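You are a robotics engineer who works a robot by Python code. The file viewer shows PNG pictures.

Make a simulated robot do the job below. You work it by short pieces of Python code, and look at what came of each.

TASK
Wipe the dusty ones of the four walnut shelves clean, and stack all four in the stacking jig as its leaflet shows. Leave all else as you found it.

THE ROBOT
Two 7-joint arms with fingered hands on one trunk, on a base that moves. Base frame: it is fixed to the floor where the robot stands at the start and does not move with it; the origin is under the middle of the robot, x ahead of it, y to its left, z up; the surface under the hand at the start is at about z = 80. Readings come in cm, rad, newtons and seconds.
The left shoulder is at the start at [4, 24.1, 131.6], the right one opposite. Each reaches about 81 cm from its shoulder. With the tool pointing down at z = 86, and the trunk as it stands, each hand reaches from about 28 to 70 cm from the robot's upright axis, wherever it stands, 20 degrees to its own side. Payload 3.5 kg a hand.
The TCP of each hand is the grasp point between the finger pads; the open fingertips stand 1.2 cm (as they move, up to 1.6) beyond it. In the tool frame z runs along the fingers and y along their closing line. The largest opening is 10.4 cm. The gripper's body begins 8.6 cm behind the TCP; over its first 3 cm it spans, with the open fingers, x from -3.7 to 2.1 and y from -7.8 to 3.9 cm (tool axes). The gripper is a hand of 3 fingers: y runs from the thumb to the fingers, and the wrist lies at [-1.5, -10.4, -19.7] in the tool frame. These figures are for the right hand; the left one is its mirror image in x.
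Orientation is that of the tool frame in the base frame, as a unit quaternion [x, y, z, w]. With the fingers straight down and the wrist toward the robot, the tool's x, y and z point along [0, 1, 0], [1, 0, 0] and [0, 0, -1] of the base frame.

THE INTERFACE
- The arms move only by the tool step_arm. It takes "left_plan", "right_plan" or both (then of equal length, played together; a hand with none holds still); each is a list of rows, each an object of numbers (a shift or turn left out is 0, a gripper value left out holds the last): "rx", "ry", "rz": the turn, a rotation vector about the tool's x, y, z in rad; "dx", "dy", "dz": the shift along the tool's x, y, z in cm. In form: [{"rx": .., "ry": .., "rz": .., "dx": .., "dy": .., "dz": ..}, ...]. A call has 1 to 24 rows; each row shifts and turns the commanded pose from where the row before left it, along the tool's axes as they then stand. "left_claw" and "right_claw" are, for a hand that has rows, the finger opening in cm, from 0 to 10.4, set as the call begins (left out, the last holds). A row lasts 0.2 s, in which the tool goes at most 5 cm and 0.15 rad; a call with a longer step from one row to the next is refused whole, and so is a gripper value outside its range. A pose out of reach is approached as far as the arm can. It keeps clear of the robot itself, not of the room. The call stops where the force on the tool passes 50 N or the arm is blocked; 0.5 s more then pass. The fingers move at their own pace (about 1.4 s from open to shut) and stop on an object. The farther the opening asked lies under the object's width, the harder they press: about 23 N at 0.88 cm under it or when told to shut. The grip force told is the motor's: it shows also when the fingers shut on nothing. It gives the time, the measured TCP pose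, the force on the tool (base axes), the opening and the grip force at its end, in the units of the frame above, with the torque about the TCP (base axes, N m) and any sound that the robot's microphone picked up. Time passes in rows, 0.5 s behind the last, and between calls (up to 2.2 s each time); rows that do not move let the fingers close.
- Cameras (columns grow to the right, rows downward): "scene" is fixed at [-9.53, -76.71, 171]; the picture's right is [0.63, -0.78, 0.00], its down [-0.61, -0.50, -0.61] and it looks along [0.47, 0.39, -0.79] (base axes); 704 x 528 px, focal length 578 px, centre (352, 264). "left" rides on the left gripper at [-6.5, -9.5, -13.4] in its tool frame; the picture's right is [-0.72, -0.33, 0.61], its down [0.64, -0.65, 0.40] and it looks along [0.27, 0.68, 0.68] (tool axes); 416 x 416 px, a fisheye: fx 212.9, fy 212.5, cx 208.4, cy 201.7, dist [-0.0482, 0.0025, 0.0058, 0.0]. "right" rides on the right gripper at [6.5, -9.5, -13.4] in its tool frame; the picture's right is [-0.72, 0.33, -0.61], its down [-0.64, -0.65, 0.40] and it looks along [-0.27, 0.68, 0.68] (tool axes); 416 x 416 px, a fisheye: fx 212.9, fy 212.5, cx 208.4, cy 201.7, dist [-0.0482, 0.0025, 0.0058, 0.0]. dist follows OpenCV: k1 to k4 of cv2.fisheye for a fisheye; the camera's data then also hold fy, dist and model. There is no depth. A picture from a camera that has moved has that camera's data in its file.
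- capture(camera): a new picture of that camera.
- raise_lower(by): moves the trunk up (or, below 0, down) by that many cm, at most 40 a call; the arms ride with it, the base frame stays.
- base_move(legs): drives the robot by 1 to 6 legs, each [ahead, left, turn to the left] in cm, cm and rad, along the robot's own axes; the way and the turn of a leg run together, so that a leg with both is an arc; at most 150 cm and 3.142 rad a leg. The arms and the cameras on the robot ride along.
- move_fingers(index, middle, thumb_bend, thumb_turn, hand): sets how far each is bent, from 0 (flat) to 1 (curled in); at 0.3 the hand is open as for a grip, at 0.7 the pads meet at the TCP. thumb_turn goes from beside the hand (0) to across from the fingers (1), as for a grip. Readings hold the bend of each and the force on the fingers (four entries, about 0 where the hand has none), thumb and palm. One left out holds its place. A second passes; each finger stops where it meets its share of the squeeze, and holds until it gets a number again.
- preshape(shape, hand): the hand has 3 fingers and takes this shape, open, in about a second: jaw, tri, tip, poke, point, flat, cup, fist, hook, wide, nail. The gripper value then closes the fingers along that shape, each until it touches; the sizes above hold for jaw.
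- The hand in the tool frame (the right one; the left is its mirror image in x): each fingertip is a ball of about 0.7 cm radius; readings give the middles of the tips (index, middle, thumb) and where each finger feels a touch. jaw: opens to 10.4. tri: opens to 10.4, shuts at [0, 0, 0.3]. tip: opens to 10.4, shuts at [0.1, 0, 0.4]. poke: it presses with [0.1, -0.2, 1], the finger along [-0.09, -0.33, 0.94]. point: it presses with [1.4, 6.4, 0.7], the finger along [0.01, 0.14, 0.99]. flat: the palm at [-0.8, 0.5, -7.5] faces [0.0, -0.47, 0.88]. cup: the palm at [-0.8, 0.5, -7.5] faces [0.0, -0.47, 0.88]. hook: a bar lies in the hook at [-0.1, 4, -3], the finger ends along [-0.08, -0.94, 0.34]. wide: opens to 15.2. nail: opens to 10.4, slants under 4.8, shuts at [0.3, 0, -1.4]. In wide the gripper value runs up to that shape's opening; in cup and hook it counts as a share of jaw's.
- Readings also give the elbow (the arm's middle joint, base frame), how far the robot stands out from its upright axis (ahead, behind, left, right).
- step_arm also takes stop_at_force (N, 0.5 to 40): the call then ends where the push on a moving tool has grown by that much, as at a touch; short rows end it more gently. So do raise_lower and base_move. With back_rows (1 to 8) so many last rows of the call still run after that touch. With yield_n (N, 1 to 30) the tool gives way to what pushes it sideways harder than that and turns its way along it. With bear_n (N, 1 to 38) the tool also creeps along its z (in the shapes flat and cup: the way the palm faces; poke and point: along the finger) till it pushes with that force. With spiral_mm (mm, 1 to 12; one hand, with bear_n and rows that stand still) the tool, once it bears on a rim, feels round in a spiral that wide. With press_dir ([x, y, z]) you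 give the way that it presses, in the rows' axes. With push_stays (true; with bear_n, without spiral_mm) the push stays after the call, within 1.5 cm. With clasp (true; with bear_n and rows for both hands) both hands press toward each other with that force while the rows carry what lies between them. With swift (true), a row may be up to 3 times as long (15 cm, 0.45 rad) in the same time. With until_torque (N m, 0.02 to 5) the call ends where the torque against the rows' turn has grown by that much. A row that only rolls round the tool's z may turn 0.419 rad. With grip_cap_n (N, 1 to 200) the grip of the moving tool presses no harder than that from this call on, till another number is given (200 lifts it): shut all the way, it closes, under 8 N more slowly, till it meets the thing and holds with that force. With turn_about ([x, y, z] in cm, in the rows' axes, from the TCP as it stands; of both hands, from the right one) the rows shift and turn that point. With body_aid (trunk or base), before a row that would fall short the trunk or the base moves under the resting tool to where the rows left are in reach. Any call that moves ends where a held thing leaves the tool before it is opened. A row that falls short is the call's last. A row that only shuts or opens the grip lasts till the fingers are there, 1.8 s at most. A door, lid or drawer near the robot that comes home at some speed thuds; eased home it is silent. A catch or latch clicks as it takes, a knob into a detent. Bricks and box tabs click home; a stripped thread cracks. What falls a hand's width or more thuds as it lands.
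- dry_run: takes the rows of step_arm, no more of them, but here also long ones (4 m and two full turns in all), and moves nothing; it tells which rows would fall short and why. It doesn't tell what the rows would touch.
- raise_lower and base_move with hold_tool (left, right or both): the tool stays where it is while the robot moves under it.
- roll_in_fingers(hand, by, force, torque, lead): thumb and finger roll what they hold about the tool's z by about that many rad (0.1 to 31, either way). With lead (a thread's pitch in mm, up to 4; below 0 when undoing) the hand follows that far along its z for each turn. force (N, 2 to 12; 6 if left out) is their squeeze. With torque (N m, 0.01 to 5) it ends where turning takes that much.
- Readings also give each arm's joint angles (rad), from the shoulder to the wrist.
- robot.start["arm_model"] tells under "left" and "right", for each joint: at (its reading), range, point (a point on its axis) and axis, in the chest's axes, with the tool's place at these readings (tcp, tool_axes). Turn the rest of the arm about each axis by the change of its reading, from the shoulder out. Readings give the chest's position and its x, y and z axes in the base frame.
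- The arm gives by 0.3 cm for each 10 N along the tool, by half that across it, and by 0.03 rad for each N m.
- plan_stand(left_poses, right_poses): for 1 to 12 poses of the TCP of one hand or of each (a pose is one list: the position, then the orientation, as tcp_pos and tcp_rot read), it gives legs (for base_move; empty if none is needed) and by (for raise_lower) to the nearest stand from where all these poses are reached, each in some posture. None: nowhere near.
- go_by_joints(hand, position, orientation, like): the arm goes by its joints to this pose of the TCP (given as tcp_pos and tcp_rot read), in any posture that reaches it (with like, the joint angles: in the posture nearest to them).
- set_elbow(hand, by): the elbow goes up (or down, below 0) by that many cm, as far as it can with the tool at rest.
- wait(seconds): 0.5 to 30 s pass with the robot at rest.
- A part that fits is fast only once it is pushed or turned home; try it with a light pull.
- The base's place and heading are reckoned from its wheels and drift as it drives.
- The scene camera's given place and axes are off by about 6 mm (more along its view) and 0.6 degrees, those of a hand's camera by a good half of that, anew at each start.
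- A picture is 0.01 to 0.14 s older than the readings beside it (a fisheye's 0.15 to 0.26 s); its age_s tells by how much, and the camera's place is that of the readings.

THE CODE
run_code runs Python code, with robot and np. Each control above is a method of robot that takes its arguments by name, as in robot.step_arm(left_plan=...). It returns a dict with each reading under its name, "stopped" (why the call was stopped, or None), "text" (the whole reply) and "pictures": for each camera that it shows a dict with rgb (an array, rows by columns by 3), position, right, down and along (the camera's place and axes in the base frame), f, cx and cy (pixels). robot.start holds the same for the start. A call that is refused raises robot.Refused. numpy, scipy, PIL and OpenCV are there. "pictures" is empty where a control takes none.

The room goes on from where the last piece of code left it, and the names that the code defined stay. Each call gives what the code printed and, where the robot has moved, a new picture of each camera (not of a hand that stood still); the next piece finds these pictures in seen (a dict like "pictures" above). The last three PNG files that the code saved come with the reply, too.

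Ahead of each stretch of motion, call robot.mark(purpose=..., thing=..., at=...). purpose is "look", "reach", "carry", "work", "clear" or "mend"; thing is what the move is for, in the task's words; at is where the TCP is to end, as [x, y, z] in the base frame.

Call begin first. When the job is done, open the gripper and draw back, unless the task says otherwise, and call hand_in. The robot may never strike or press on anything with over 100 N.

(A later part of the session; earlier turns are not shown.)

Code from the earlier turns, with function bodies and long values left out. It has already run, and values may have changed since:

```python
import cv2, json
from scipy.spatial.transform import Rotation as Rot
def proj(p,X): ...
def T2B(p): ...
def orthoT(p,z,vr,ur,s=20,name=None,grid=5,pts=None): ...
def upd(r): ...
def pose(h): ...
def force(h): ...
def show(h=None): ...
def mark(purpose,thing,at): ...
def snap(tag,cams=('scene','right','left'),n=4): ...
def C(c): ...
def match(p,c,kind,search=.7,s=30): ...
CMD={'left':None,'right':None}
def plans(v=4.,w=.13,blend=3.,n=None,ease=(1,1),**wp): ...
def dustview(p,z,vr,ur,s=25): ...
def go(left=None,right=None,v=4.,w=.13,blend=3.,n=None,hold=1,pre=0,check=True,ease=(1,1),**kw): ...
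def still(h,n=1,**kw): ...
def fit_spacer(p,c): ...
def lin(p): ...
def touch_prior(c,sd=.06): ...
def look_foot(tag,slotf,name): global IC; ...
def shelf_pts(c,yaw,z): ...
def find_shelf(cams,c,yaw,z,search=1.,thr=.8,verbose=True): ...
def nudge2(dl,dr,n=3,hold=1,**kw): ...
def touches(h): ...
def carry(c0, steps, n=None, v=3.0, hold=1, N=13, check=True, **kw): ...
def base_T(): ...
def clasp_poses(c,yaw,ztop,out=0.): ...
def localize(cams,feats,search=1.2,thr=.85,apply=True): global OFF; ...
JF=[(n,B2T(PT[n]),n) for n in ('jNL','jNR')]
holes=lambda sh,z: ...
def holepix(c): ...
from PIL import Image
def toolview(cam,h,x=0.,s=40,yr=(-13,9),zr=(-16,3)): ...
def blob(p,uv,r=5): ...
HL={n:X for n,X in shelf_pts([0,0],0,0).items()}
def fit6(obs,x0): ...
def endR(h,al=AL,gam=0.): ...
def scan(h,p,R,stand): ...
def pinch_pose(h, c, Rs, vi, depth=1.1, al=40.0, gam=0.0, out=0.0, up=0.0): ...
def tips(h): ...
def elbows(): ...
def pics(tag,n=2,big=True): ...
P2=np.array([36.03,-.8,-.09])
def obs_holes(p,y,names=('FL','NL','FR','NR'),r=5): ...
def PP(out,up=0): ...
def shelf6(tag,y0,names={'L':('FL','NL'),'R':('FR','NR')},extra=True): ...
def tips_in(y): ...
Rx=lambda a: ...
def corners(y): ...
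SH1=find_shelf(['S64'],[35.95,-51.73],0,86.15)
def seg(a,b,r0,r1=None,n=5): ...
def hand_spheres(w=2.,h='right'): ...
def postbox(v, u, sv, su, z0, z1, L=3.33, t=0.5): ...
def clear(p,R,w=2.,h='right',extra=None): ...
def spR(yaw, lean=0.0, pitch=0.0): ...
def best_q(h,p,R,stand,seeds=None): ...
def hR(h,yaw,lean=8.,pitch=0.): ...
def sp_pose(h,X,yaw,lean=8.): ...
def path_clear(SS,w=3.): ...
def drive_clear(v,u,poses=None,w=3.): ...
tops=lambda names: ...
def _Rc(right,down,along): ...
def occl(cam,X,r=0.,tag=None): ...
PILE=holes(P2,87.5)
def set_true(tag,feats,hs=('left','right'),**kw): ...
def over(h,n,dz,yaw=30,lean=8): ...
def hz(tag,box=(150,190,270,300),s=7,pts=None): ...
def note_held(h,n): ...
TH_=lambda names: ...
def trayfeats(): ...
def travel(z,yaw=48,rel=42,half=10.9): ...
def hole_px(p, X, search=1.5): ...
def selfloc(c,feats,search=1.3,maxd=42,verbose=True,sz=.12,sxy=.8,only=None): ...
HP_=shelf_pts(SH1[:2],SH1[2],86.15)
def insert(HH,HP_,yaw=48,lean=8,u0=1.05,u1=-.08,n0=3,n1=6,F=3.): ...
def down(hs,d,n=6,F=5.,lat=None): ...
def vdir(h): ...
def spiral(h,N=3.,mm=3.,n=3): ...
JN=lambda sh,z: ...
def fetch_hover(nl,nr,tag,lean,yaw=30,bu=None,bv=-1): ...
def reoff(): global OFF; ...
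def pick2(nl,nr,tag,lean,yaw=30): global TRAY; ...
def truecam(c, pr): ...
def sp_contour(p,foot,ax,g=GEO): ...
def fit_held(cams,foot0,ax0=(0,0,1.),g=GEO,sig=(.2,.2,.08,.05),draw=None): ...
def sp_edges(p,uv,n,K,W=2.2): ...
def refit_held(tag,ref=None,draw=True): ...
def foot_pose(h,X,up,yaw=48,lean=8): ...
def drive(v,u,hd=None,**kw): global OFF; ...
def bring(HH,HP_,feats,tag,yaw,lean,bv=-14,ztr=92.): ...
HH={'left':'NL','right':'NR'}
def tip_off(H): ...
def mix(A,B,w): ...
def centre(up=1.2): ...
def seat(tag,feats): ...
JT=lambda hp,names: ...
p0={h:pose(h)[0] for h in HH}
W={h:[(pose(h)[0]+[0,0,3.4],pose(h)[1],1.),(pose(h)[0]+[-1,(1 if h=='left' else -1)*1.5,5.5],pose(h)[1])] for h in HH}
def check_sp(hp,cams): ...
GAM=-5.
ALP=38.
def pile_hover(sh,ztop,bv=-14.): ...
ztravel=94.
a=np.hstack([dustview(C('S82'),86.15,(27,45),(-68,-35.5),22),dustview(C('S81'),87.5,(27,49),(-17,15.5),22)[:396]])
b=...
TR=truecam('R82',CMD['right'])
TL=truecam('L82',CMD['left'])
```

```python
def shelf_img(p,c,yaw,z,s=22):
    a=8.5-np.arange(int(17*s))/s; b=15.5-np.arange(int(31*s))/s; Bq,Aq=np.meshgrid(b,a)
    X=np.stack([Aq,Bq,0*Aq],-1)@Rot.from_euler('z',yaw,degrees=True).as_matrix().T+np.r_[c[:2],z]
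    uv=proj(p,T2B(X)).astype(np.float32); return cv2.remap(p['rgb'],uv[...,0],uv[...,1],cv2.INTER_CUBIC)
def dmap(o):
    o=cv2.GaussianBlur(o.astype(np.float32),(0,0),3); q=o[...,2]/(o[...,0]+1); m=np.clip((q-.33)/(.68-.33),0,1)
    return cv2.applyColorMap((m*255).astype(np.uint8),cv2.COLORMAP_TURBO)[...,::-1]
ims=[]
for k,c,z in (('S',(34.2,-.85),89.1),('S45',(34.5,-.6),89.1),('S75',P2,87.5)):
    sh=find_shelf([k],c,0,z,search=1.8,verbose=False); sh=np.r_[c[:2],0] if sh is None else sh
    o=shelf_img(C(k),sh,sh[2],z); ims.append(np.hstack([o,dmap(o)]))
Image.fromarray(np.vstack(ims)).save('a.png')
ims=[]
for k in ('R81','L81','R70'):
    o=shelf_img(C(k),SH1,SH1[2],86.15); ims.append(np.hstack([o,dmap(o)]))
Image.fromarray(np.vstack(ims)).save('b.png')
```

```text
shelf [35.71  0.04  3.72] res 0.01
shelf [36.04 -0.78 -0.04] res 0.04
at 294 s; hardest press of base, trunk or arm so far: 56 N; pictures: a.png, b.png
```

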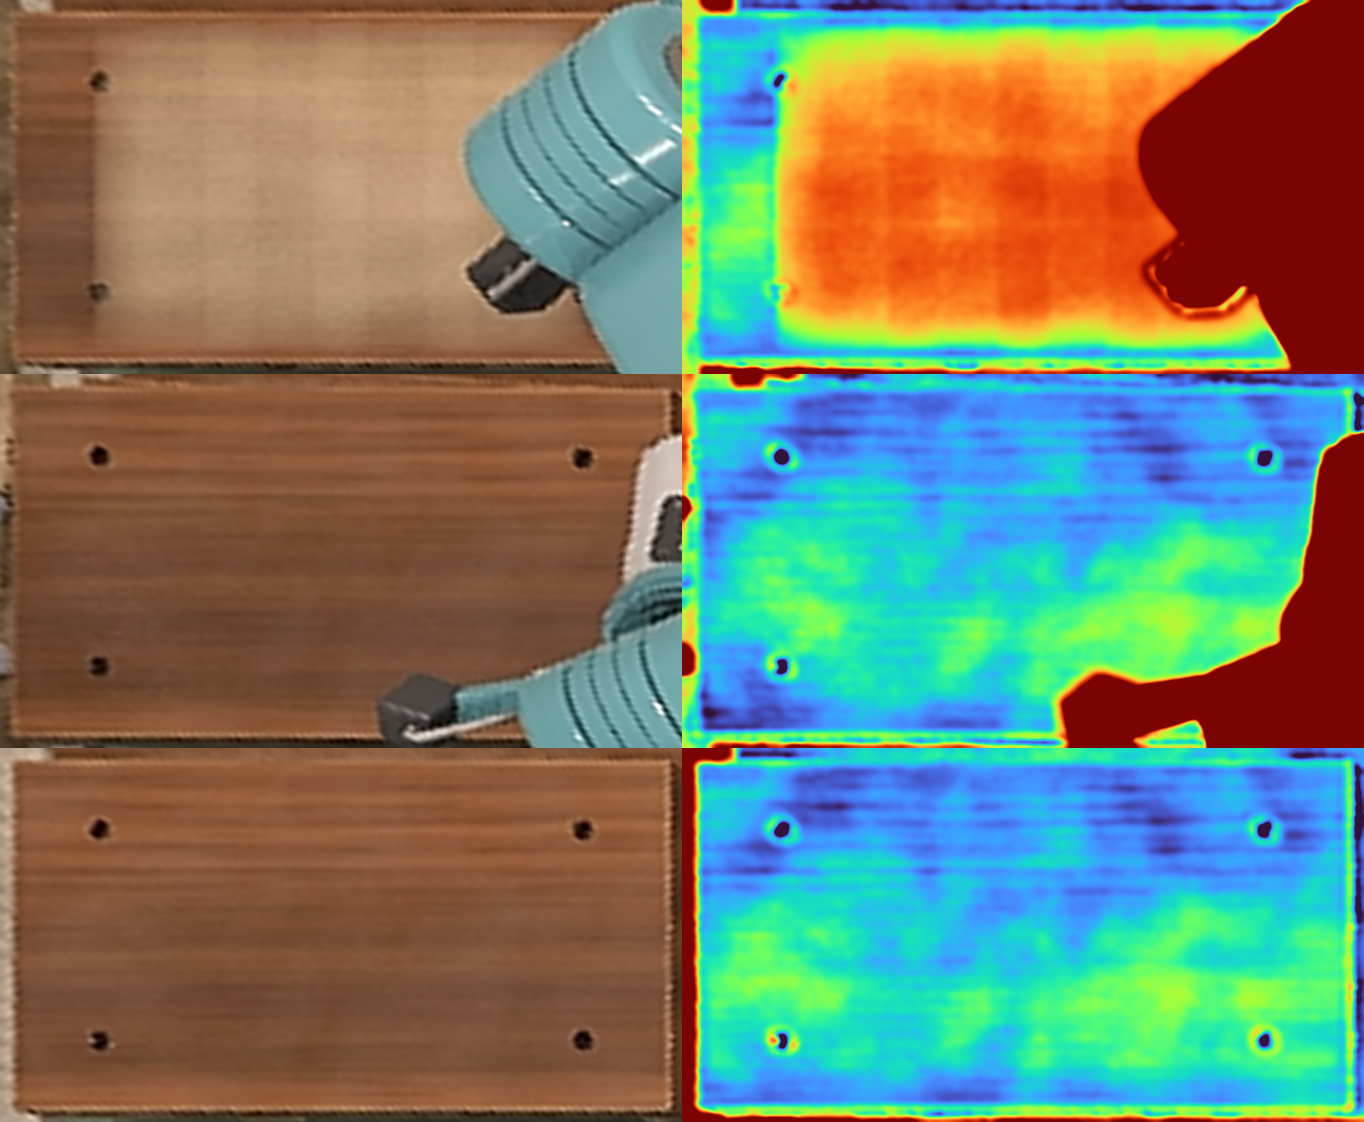

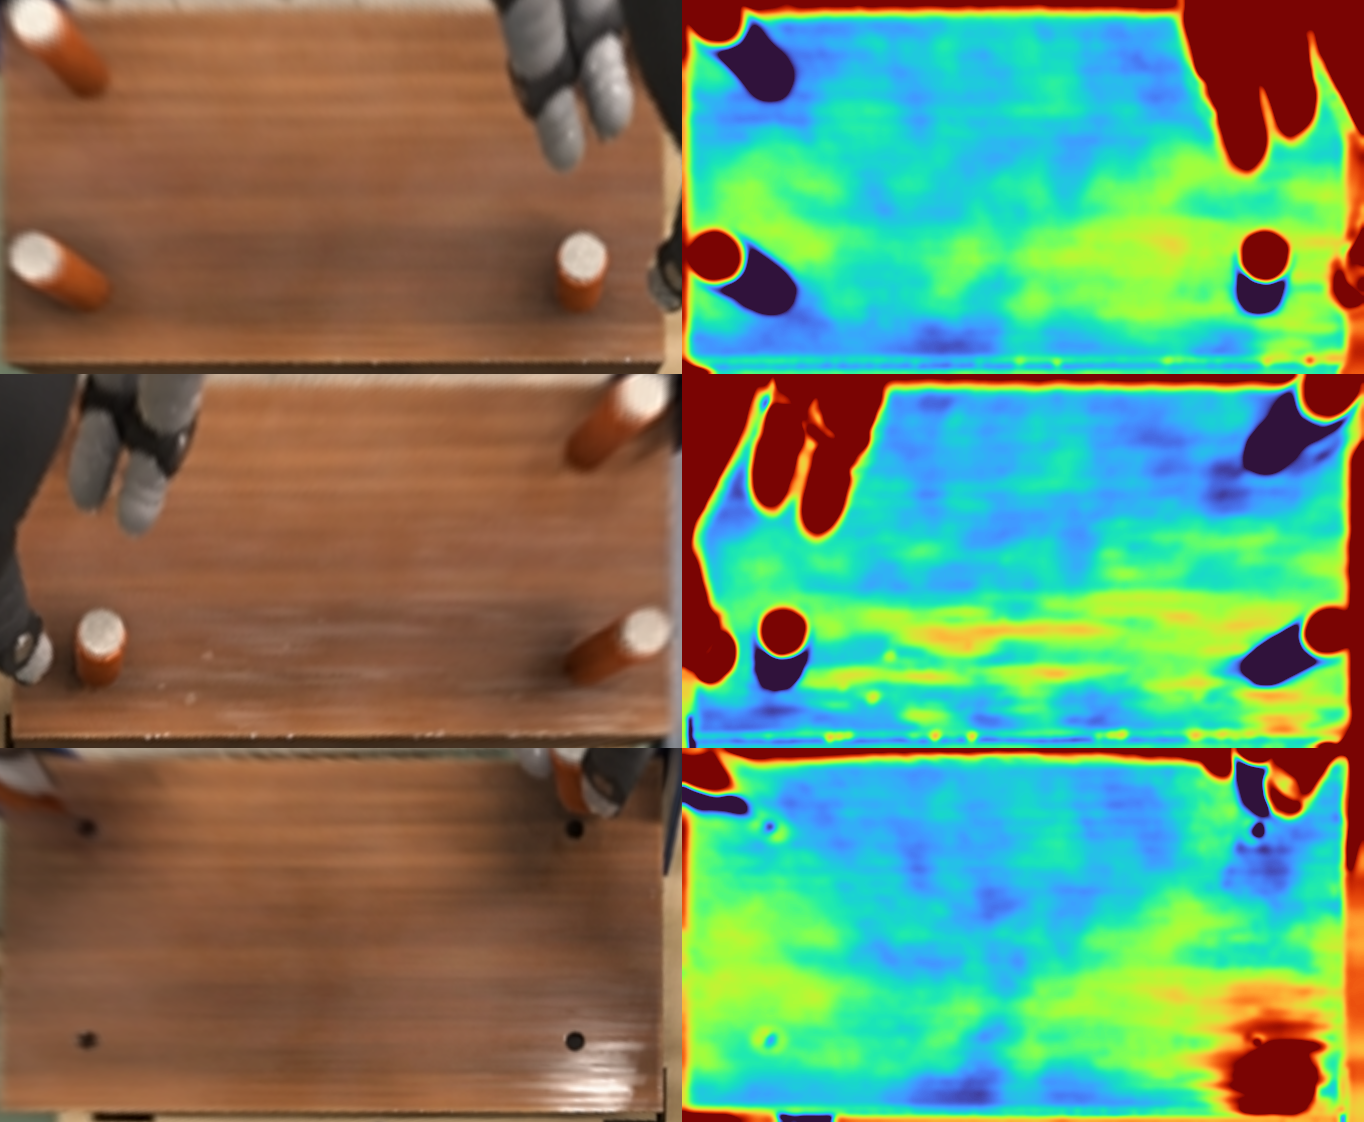

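```python
I3=np.eye(3)
def push_right(sh,ztop,w=4.2,dx=2.25,wr=None):
    c=np.r_[sh[:2],ztop]; Rs=Rot.from_euler('z',sh[2],degrees=True).as_matrix()
    c2=c+[0,-dx,0]
    Pr=pinch_pose('right',c2,Rs,.85,1.3,ALP,GAM); Pr0=pinch_pose('right',c2,Rs,.85,1.3,ALP,GAM,out=.5,up=.2)
    R=Rs@endR('left',ALP,GAM); tip=R@np.array([.25,w/2+.7,.4])
    L0=c+Rs@[0,15+.72+.45,-.45]-tip; L1=L0+Rs@[0,-dx-.45,0]
    mark('reach','shelf',Pr[0])
    go(left=[(L0,R)],right=[Pr0],n=4,hold=0,check=False)
    CMD['left']=(L0,R); CMD['right']=Pr0
    mark('work','shelf',L1)
    r=go(left=[(L1,R)],right=[Pr],n=6,hold=2,check=False,stop_at_force=14); show(); return c2
c2=push_right(P2,87.5); pics(83,4)
y=shelf6(83,np.r_[c2,0,0,0],{'L':('FL','FR','NR'),'R':('FR','FL','NL')}); tips_in(y); corners(y)
P3=np.array([37.8,-.85,0])
```

```text
left [36.06 11.28 89.54] ypr [ 85.7  -0.  -51.7] F [-0.3  2.8  0.7] Tq [0.11, -0.03, -0.02] open 4.07 grip 0.0 ff [0.5, 2.2, 0.0, 0.1, 0.0, 0.0]
    q [0.668, 0.227, -0.525, 1.229, 0.712, -1.604, 1.906] elbow [  9.   30.1 109.2]
right [ 36.09 -16.23  87.08] ypr [-85.1  -0.2 -51.8] F [-0.2  1.   0.1] Tq [0.0, -0.02, -0.01] open 4.31 grip 0.1 ff [0.1, 0.0, 0.0, 0.0, 0.0, 0.0]
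    q [0.6, 0.23, -0.311, 1.161, 0.611, -1.613, 1.688] elbow [  8.  -29.6 108.1]
    stopped: None t 297.6 ['left_touch: [[-0.66, 2.38, 0.96], [0.68, 2.77, 1.23], -]']
[ 3.588e+01 -2.910e+00  8.743e+01  8.000e-02 -1.700e-01  1.400e-01] [-0.2  0.1 -0.2  0.2 -0.2  0.2 -0.1 -0.3 -0.1  0.1 -0.2 -0.2]
left [[0.9, 15.58, -0.32], [-0.8, 15.68, -0.44], [0.1, 12.16, 4.18]]
right [[0.92, -14.68, -2.86], [-0.89, -14.8, -2.76], [-0.0, -11.33, 1.8]]
  NL [27.85 12.07 85.83]  FL [43.85 12.11 85.87]  NR [ 27.92 -17.93  85.78]  FR [ 43.92 -17.89  85.83]
at 298 s; hardest press of base, trunk or arm so far: 56 N; pictures: scene, right, left, s.png, h.png
```

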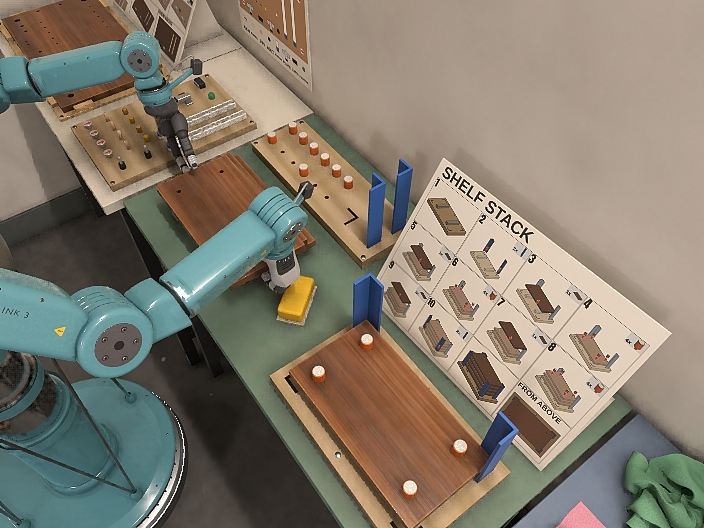

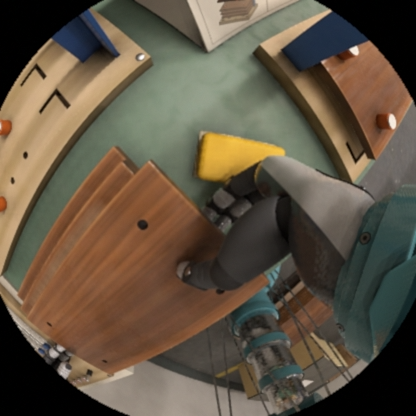

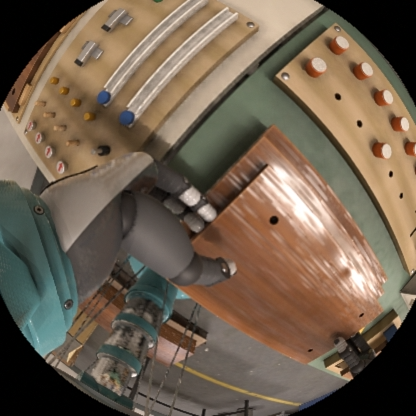

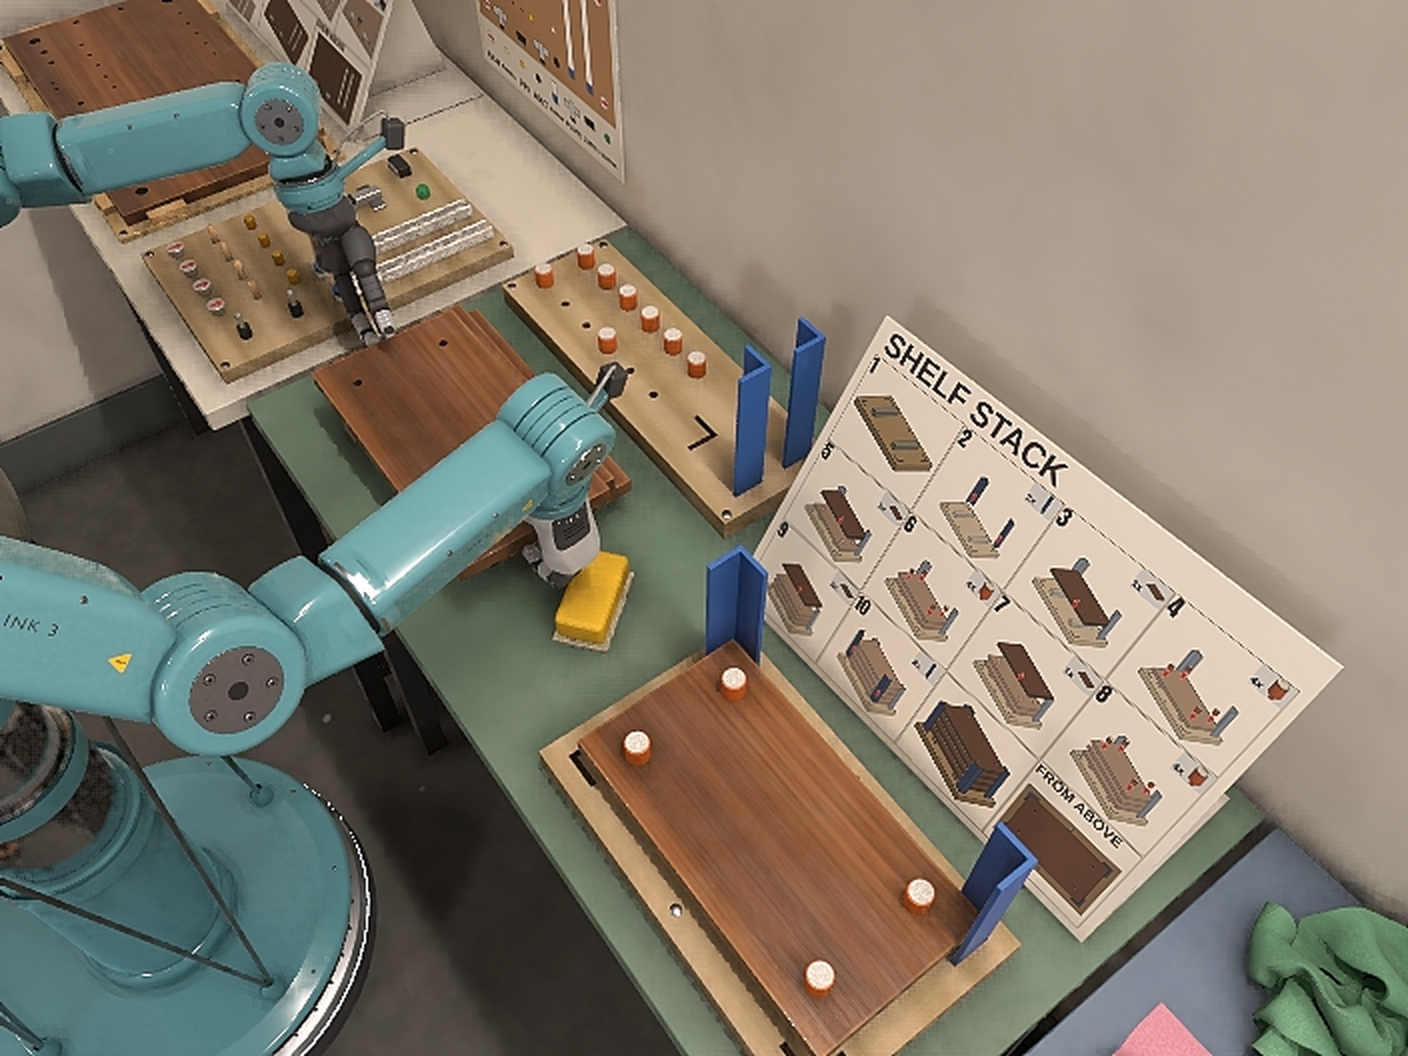

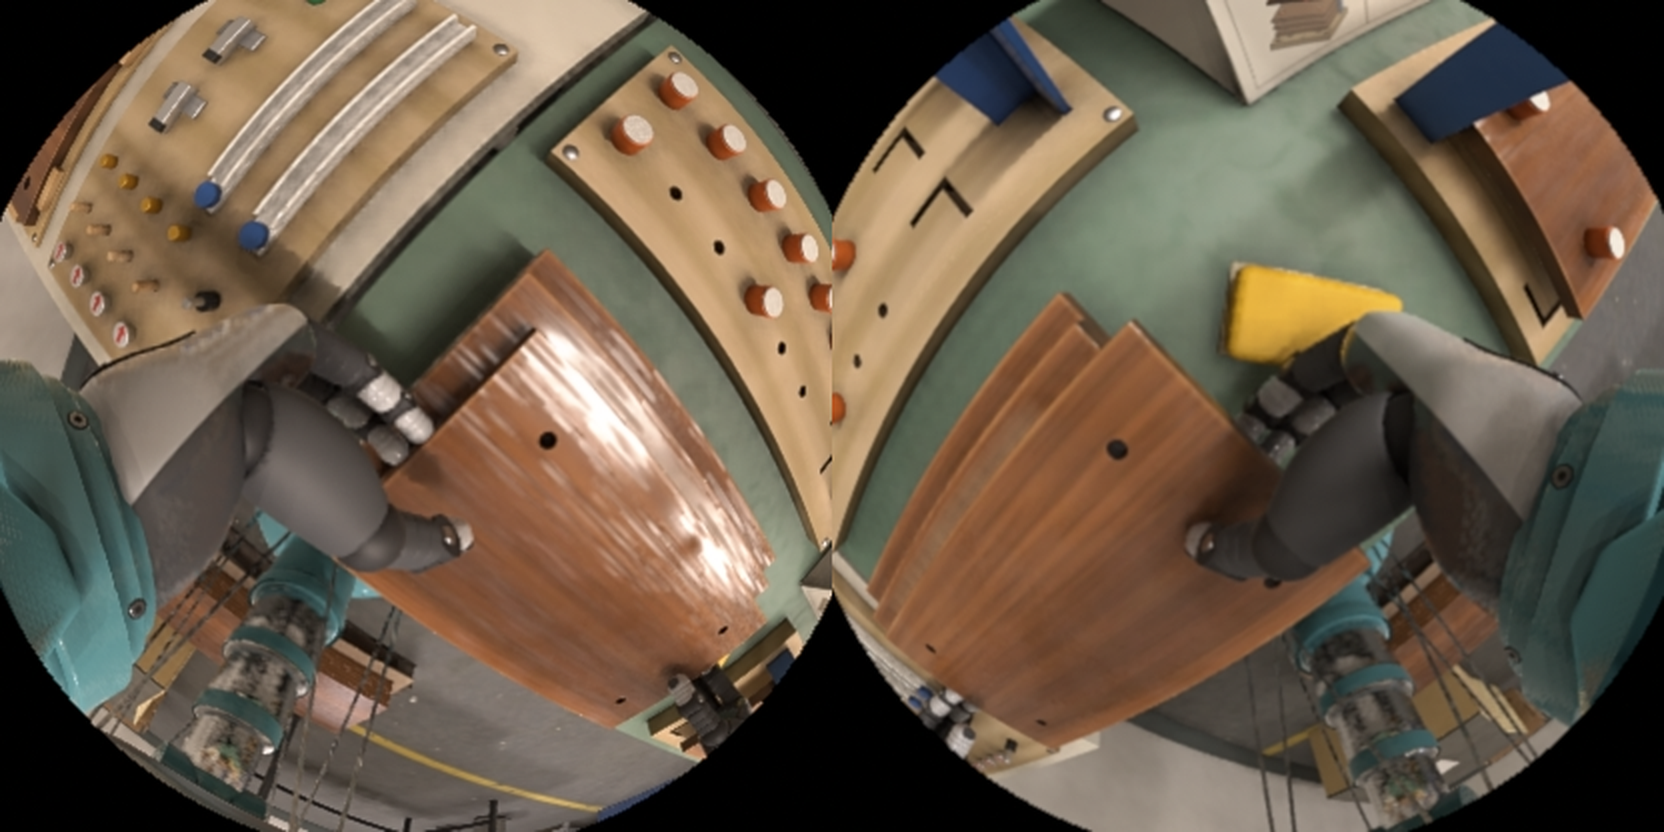

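```python
def grab_right_and_feed(y,pile_u,dx=2.45,lift=1.95):
    CMD['left']=CMD['right']=None
    c=y[:3].copy(); Rs=Rot.from_euler('z',y[5],degrees=True).as_matrix()
    Pr=pinch_pose('right',c,Rs,.85,1.2,ALP,GAM)
    c3=np.array([c[0],pile_u+dx,c[2]-.09]); Pl=pinch_pose('left',c3,Rs,.85,1.25,ALP,GAM)
    pl_,Rl_=pose('left')
    mark('reach','shelf',Pl[0])
    go(left=[(np.array([Pl[0][0],Pl[0][1]+.6,pl_[2]]),Pl[1],1.),(Pl[0]+[0,.1,0],Pl[1])],right=[(Pr[0],Pr[1],.1),(Pr[0]+[0,0,.01],Pr[1])],n=6,hold=0,check=False)
    still('right',1,right_claw=0,grip_cap_n=200); show('right')
    p,R=pose('right'); d=c3[1]-c[1]+.1
    mark('work','shelf',p+[0,d,lift])
    r=go(right=[(p+[0,0,lift],Rx(-2)@R,.5),(p+[0,d,lift],Rx(-2)@R)],n=8,hold=2,check=False); show()
    return np.r_[c3[:2],c3[2]+1.,-3.9,0,y[5]]
y0=grab_right_and_feed(y,-.8); pics(84,4)
y=shelf6(84,y0,{'L':('FL','FR','NR'),'R':('FR','FL','NL')}); tips_in(y); corners(y)
```

```text
right [ 36.15 -16.04  86.82] ypr [-85.2   0.1 -52.6] F [ 0.5 -2.7  0.2] Tq [0.37, -0.06, -0.03] open 1.81 grip 22.9 ff [17.3, 8.2, 0.1, 0.1, 21.3, 0.1]
    q [0.597, 0.227, -0.305, 1.154, 0.618, -1.6, 1.681] elbow [  7.5 -29.6 108.2]
    stopped: None t 301.1 ['right_touch: [[0.84, 1.3, 0.01], [-0.99, 1.14, 0.27], [0.09, -1.29, 0.51]]']
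left [35.98 14.59 86.67] ypr [ 85.2  -0.1 -52. ] F [ 0.1 -0.6 -0.7] Tq [0.03, -0.03, 0.01] open 4.27 grip 0.0 ff [0.0, 0.0, 0.1, 0.0, 0.0, 0.0]
    q [0.648, 0.264, -0.499, 1.138, 0.73, -1.529, 1.792] elbow [  8.1  31.1 109.1]
right [ 36.18 -11.24  88.64] ypr [-84.6   0.  -50.1] F [ 0.6 -0.6 -0.6] Tq [0.34, -0.05, 0.02] open 1.77 grip 22.9 ff [15.9, 6.6, 0.0, 0.0, 20.8, 0.1]
    q [0.649, 0.222, -0.496, 1.223, 0.665, -1.611, 1.873] elbow [  8.9 -29.1 108.6]
    stopped: None t 303.2 ['right_touch: [[0.6, 1.23, -0.18], [-1.05, 0.96, 0.15], [0.0, -1.19, 0.4]]']
[ 3.579e+01  2.010e+00  8.828e+01 -4.010e+00 -6.000e-02  5.000e-01] [ 0.4 -0.4  0.3 -0.4  0.4 -0.1  0.3  0.5  0.5  0.4  0.2  0.1]
left [[0.97, 14.17, -3.04], [-0.67, 14.28, -3.07], [0.14, 10.5, 1.22]]
right [[0.9, -13.82, -1.88], [-0.83, -13.87, -1.95], [0.21, -12.14, 0.62]]
  NL [27.66 16.79 85.63]  FL [43.66 16.93 85.65]  NR [ 27.92 -13.13  87.73]  FR [ 43.92 -12.99  87.74]
at 303 s; hardest press of base, trunk or arm so far: 56 N; pictures: scene, right, left, s.png, h.png
```

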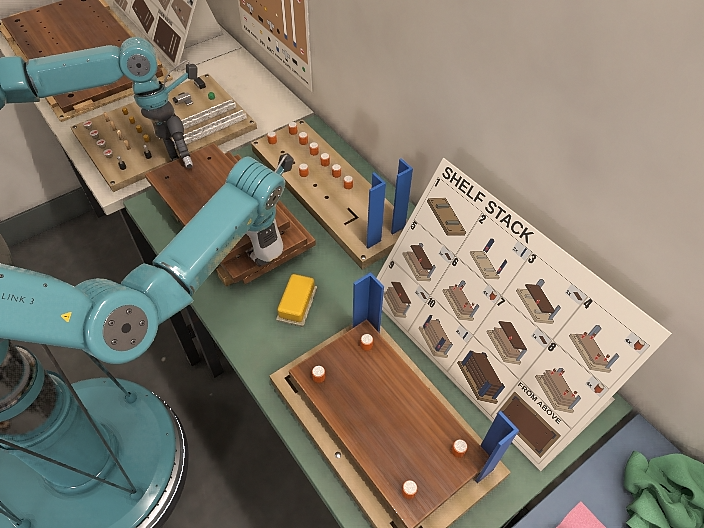

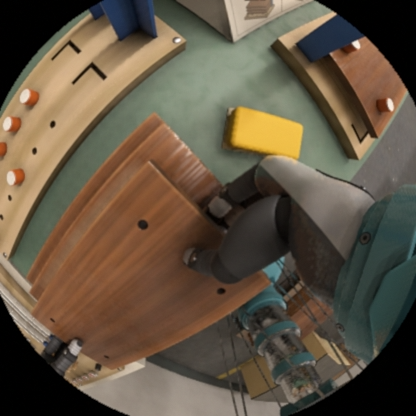

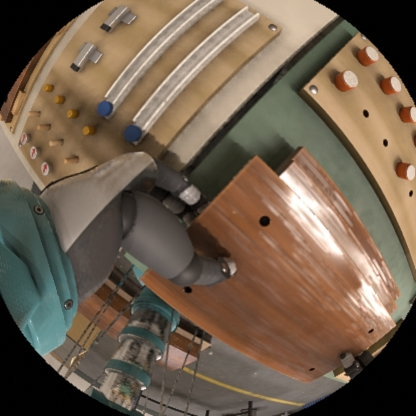

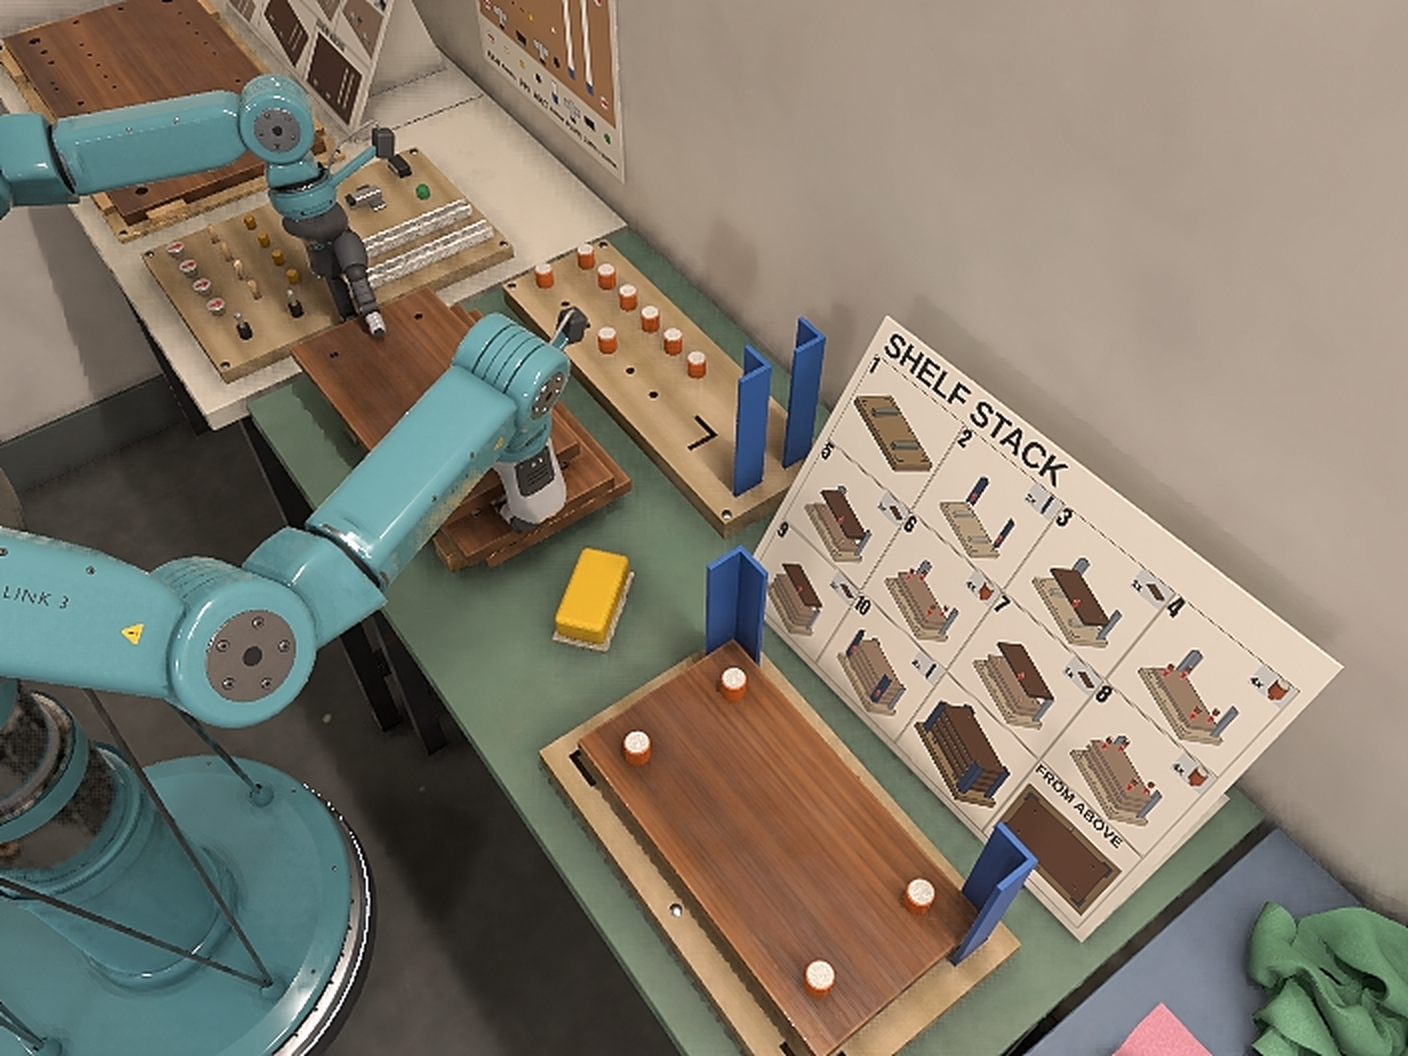

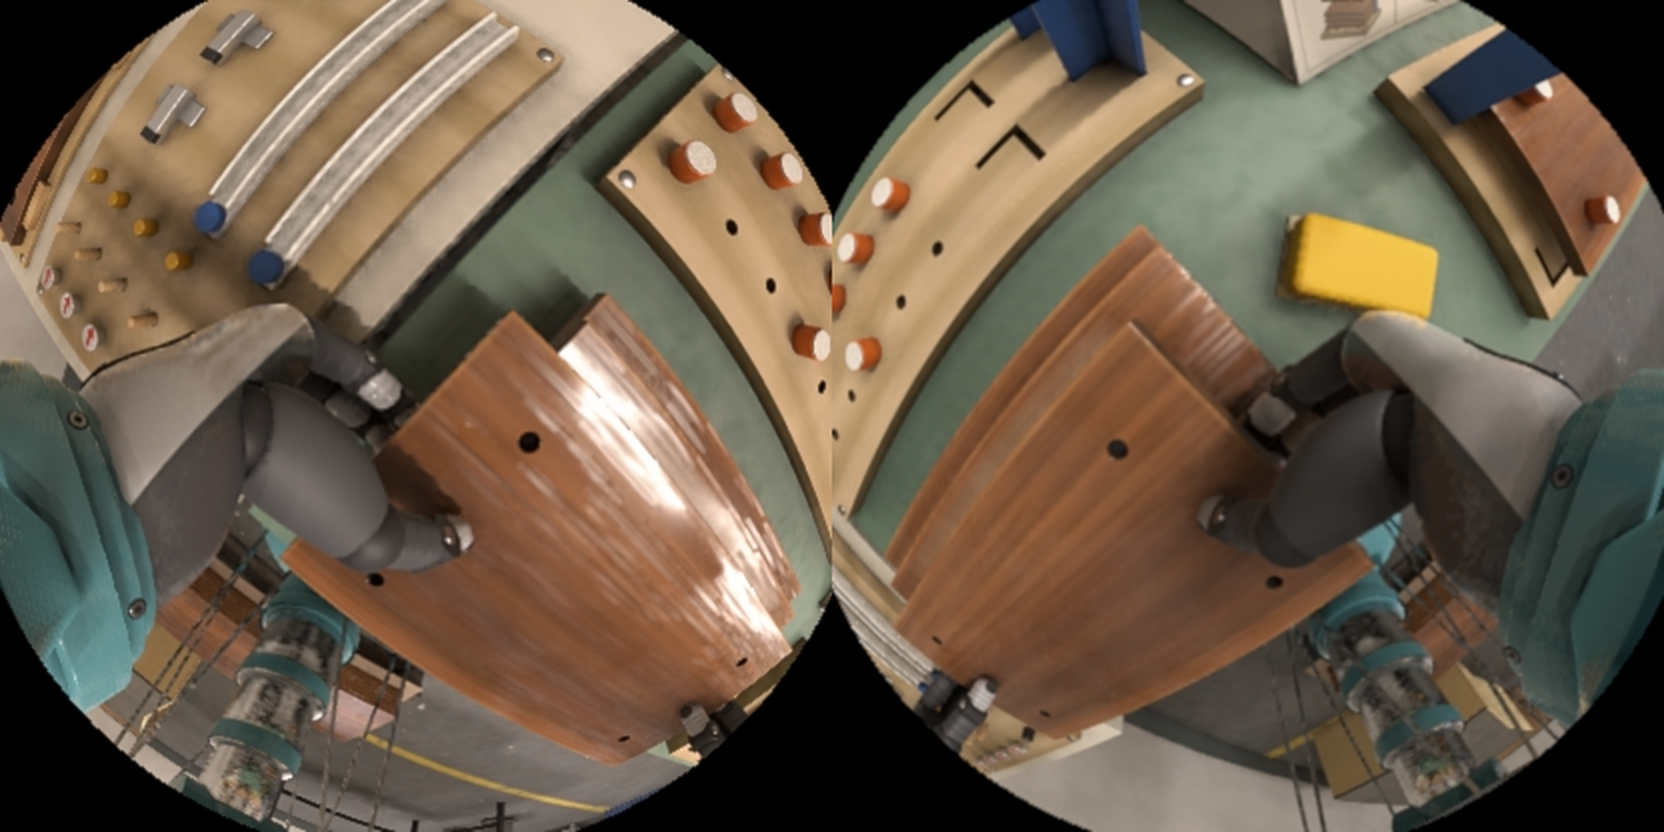

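```python
def grab_left_and_lift(y,ztop,tag):
    still('left',1,left_claw=0,grip_cap_n=200); show('left')
    b,_=base_T(); Rf=Rot.from_euler('xyz',y[3:],degrees=True).as_matrix().T
    d=np.array([30.7,b[1],ztop])-y[:3]
    mark('carry','shelf',pose('right')[0]+d)
    r=carry(y[:3],[(np.array([0,0,1.6]),Rf,1.2),(d,Rf)],n=8,hold=2,N=0); show(); elbows(); snap(tag,n=4)
    y=shelf6(tag,np.r_[y[:3]+d,0,0,0],{'L':('FL','FR','NR'),'R':('FR','FL','NL')}); tips_in(y); corners(y); return y
y=grab_left_and_lift(y,92.9,85)
```

```text
left [35.98 14.62 86.66] ypr [ 85.2  -0.1 -52. ] F [ 0.8  0.6 -0.7] Tq [-0.03, 0.02, 0.03] open 2.63 grip 0.0 ff [0.1, 0.3, 0.0, 0.0, 0.3, 0.1]
    q [0.648, 0.264, -0.499, 1.138, 0.731, -1.529, 1.791] elbow [  8.1  31.1 109.1]
    stopped: None t 304.5 ['left_touch: [-, [1.08, 1.01, -0.08], -]', 'right_touch: [[0.68, 1.2, -0.28], [-1.11, 1.02, 0.12], [-0.03, -1.18, 0.55]]']
left [31.13 13.3  92.15] ypr [ 84.7   0.6 -48.3] F [ 0.2 -0.3 -0.7] Tq [-0.68, 0.15, -0.03] open 1.84 grip 23.0 ff [15.9, 11.4, 0.0, 0.0, 24.8, 0.0]
    q [0.552, 0.337, -0.518, 1.574, 0.721, -1.773, 2.028] elbow [  5.8  33.  107.7]
right [ 30.76 -12.74  92.34] ypr [-85.2   0.3 -54. ] F [ 0.7  1.  -2.8] Tq [0.37, -0.06, 0.02] open 1.71 grip 22.6 ff [15.7, 8.8, 0.0, 0.1, 20.4, 0.0]
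    q [0.476, 0.332, -0.4, 1.599, 0.752, -1.754, 1.963] elbow [  4.1 -32.3 106.9]
    stopped: None t 307.0 ['left_touch: [[-0.56, 2.07, -1.17], [1.19, 1.1, 0.24], [0.08, -1.57, 0.49]]', 'right_touch: [[0.49, 1.14, -0.07], [-1.03, 1.13, 0.22], [-0.11, -1.19, 0.37]]']
elbows rel. base [array([ 20.,  32., 108.]), array([ 18., -33., 107.])] ['hardest press of base, trunk or arm so far: 56 N']
[ 3.048e+01  5.500e-01  9.276e+01  1.000e-02 -7.290e+00  6.000e-02] [ 0.3 -0.6  0.8 -0.3 -0.3 -0.1  0.4  0.1  0.3  0.7  0.5  0.1]
left [[1.14, 13.49, -2.05], [-0.64, 13.49, -1.89], [0.48, 11.45, 0.59]]
right [[0.67, -13.75, -1.74], [-0.88, -13.92, -1.78], [0.08, -12.21, 0.78]]
  NL [22.74 15.54 90.16]  FL [38.61 15.56 92.19]  NR [ 22.77 -14.46  90.15]  FR [ 38.64 -14.44  92.18]
at 307 s; hardest press of base, trunk or arm so far: 56 N; pictures: scene, right, left
```

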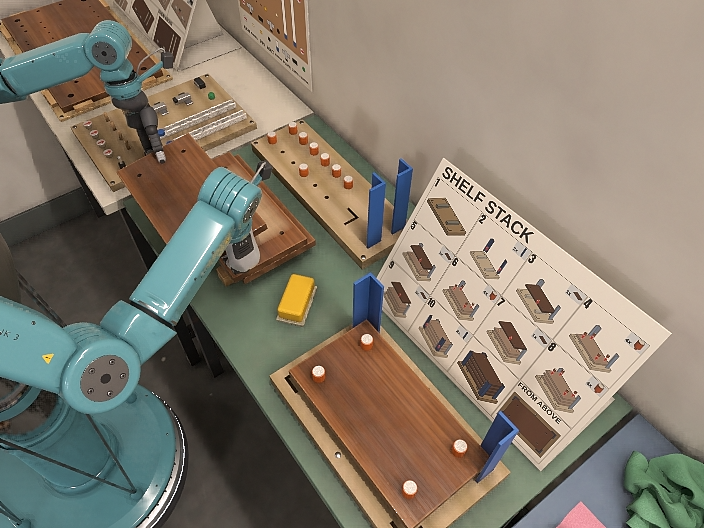

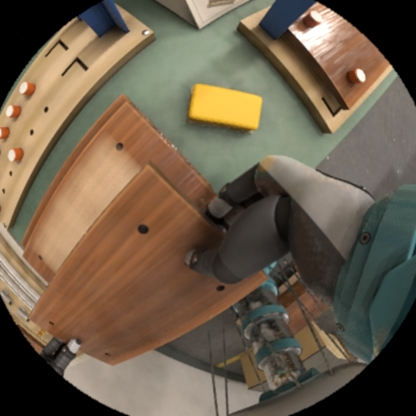

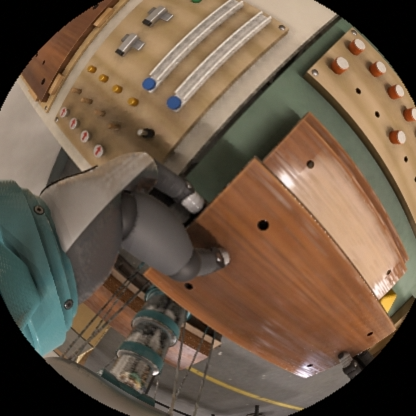

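```python
def to_jig(y,zt,tag,feats):
    b,_=base_T(); du=-51.75-y[1]
    mark('carry','shelf',pose('right')[0]+[5.3,du,zt-y[2]])
    drive(b[0],b[1]+du,0); b2,_=base_T(); y=y+np.r_[b2-b,0,0,0,0]
    Rf=Rot.from_euler('xyz',y[3:],degrees=True).as_matrix().T
    d=np.array([32.,-51.75,zt+1.6])-y[:3]
    r=carry(y[:3],[(d,Rf)],n=4,hold=2,N=0); show(); elbows(); pics(tag,6)
    y=shelf6(tag,np.r_[y[:3]+d,0,0,0],{'L':('FL','FR','NR'),'R':('FR','FL','NL')}); tips_in(y); corners(y); return y
def jigview(tag,y):
    cs=C('S%d'%tag); Rs=Rot.from_euler('xyz',y[3:],degrees=True)
    for n in HL:
        X=y[:3]+Rs.apply(HL[n]); q,sc=match(cs,X,'hole',1.2); print('scene',n,(q-X)[:2].round(2),round(sc,2))
    mk=[(44.14,-36.58),(41.25,-36.58),(44.14,-39.5),(44.12,-66.9),(41.25,-66.9),(44.12,-64.)]
    z=y[2]
    a=orthoT(C('L%d'%tag),z,(32,48),(-48,-32),s=48,grid=1,pts=mk); b=orthoT(C('R%d'%tag),z,(32,48),(-72,-56),s=48,grid=1,pts=mk)
    Image.fromarray(np.hstack([a,b])).save('a.png')
y=to_jig(y,89.87,86,None); jigview(86,y)
```

```text
base (array([-14.11592621, -52.81568611]), np.float64(-0.20781623706556226)) None t 310.2
left [ 32.62 -39.16  90.9 ] ypr [ 84.6   8.1 -49.2] F [ 0.6  1.8 -1.9] Tq [-0.68, 0.19, 0.01] open 1.88 grip 22.9 ff [17.1, 10.9, 0.0, 0.0, 25.5, 0.1]
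    q [0.658, 0.276, -0.525, 1.321, 0.761, -1.801, 1.958] elbow [  9.1 -21.3 109.2]
right [ 32.3  -65.05  90.87] ypr [-85.5  -6.6 -54.7] F [-0.5 -1.5 -2.3] Tq [0.44, -0.14, 0.03] open 1.72 grip 22.5 ff [17.6, 7.9, 0.0, 0.1, 21.6, 0.0]
    q [0.583, 0.278, -0.415, 1.37, 0.778, -1.782, 1.918] elbow [  7.4 -83.3 108. ]
    stopped: None t 311.5 ['left_touch: [[-0.72, 2.06, -1.17], [0.95, 1.09, 0.05], [-0.16, -1.49, 0.47]]', 'right_touch: [[0.62, 1.23, -0.22], [-1.11, 0.98, 0.11], [0.03, -1.25, 0.49]]']
elbows rel. base [array([ 23.,  31., 109.]), array([ 22., -31., 108.])] ['hardest press of base, trunk or arm so far: 56 N']
[ 32.42 -51.83  91.67   0.59   3.69  -0.41] [ 0.2  0.7 -0.1  0.3 -0.2 -0.8 -0.6  0.3  0.7 -1.2 -0.6  0.7]
left [[0.81, 13.39, -2.23], [-0.88, 13.22, -2.06], [0.18, 11.25, 0.44]]
right [[0.59, -13.72, -1.99], [-1.15, -13.86, -2.02], [0.1, -12.08, 0.52]]
  NL [ 24.45 -36.76  90.74]  FL [ 40.42 -36.87  89.71]  NR [ 24.21 -66.75  90.43]  FR [ 40.18 -66.87  89.4 ]
scene FL [-0.39 -0.98] 0.96
scene NL [-0.26 -0.91] 0.92
scene FR [-0.29 -0.78] 0.93
scene NR [-0.17 -0.73] 0.93
at 312 s; hardest press of base, trunk or arm so far: 56 N; pictures: scene, right, left, s.png, h.png, a.png
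```

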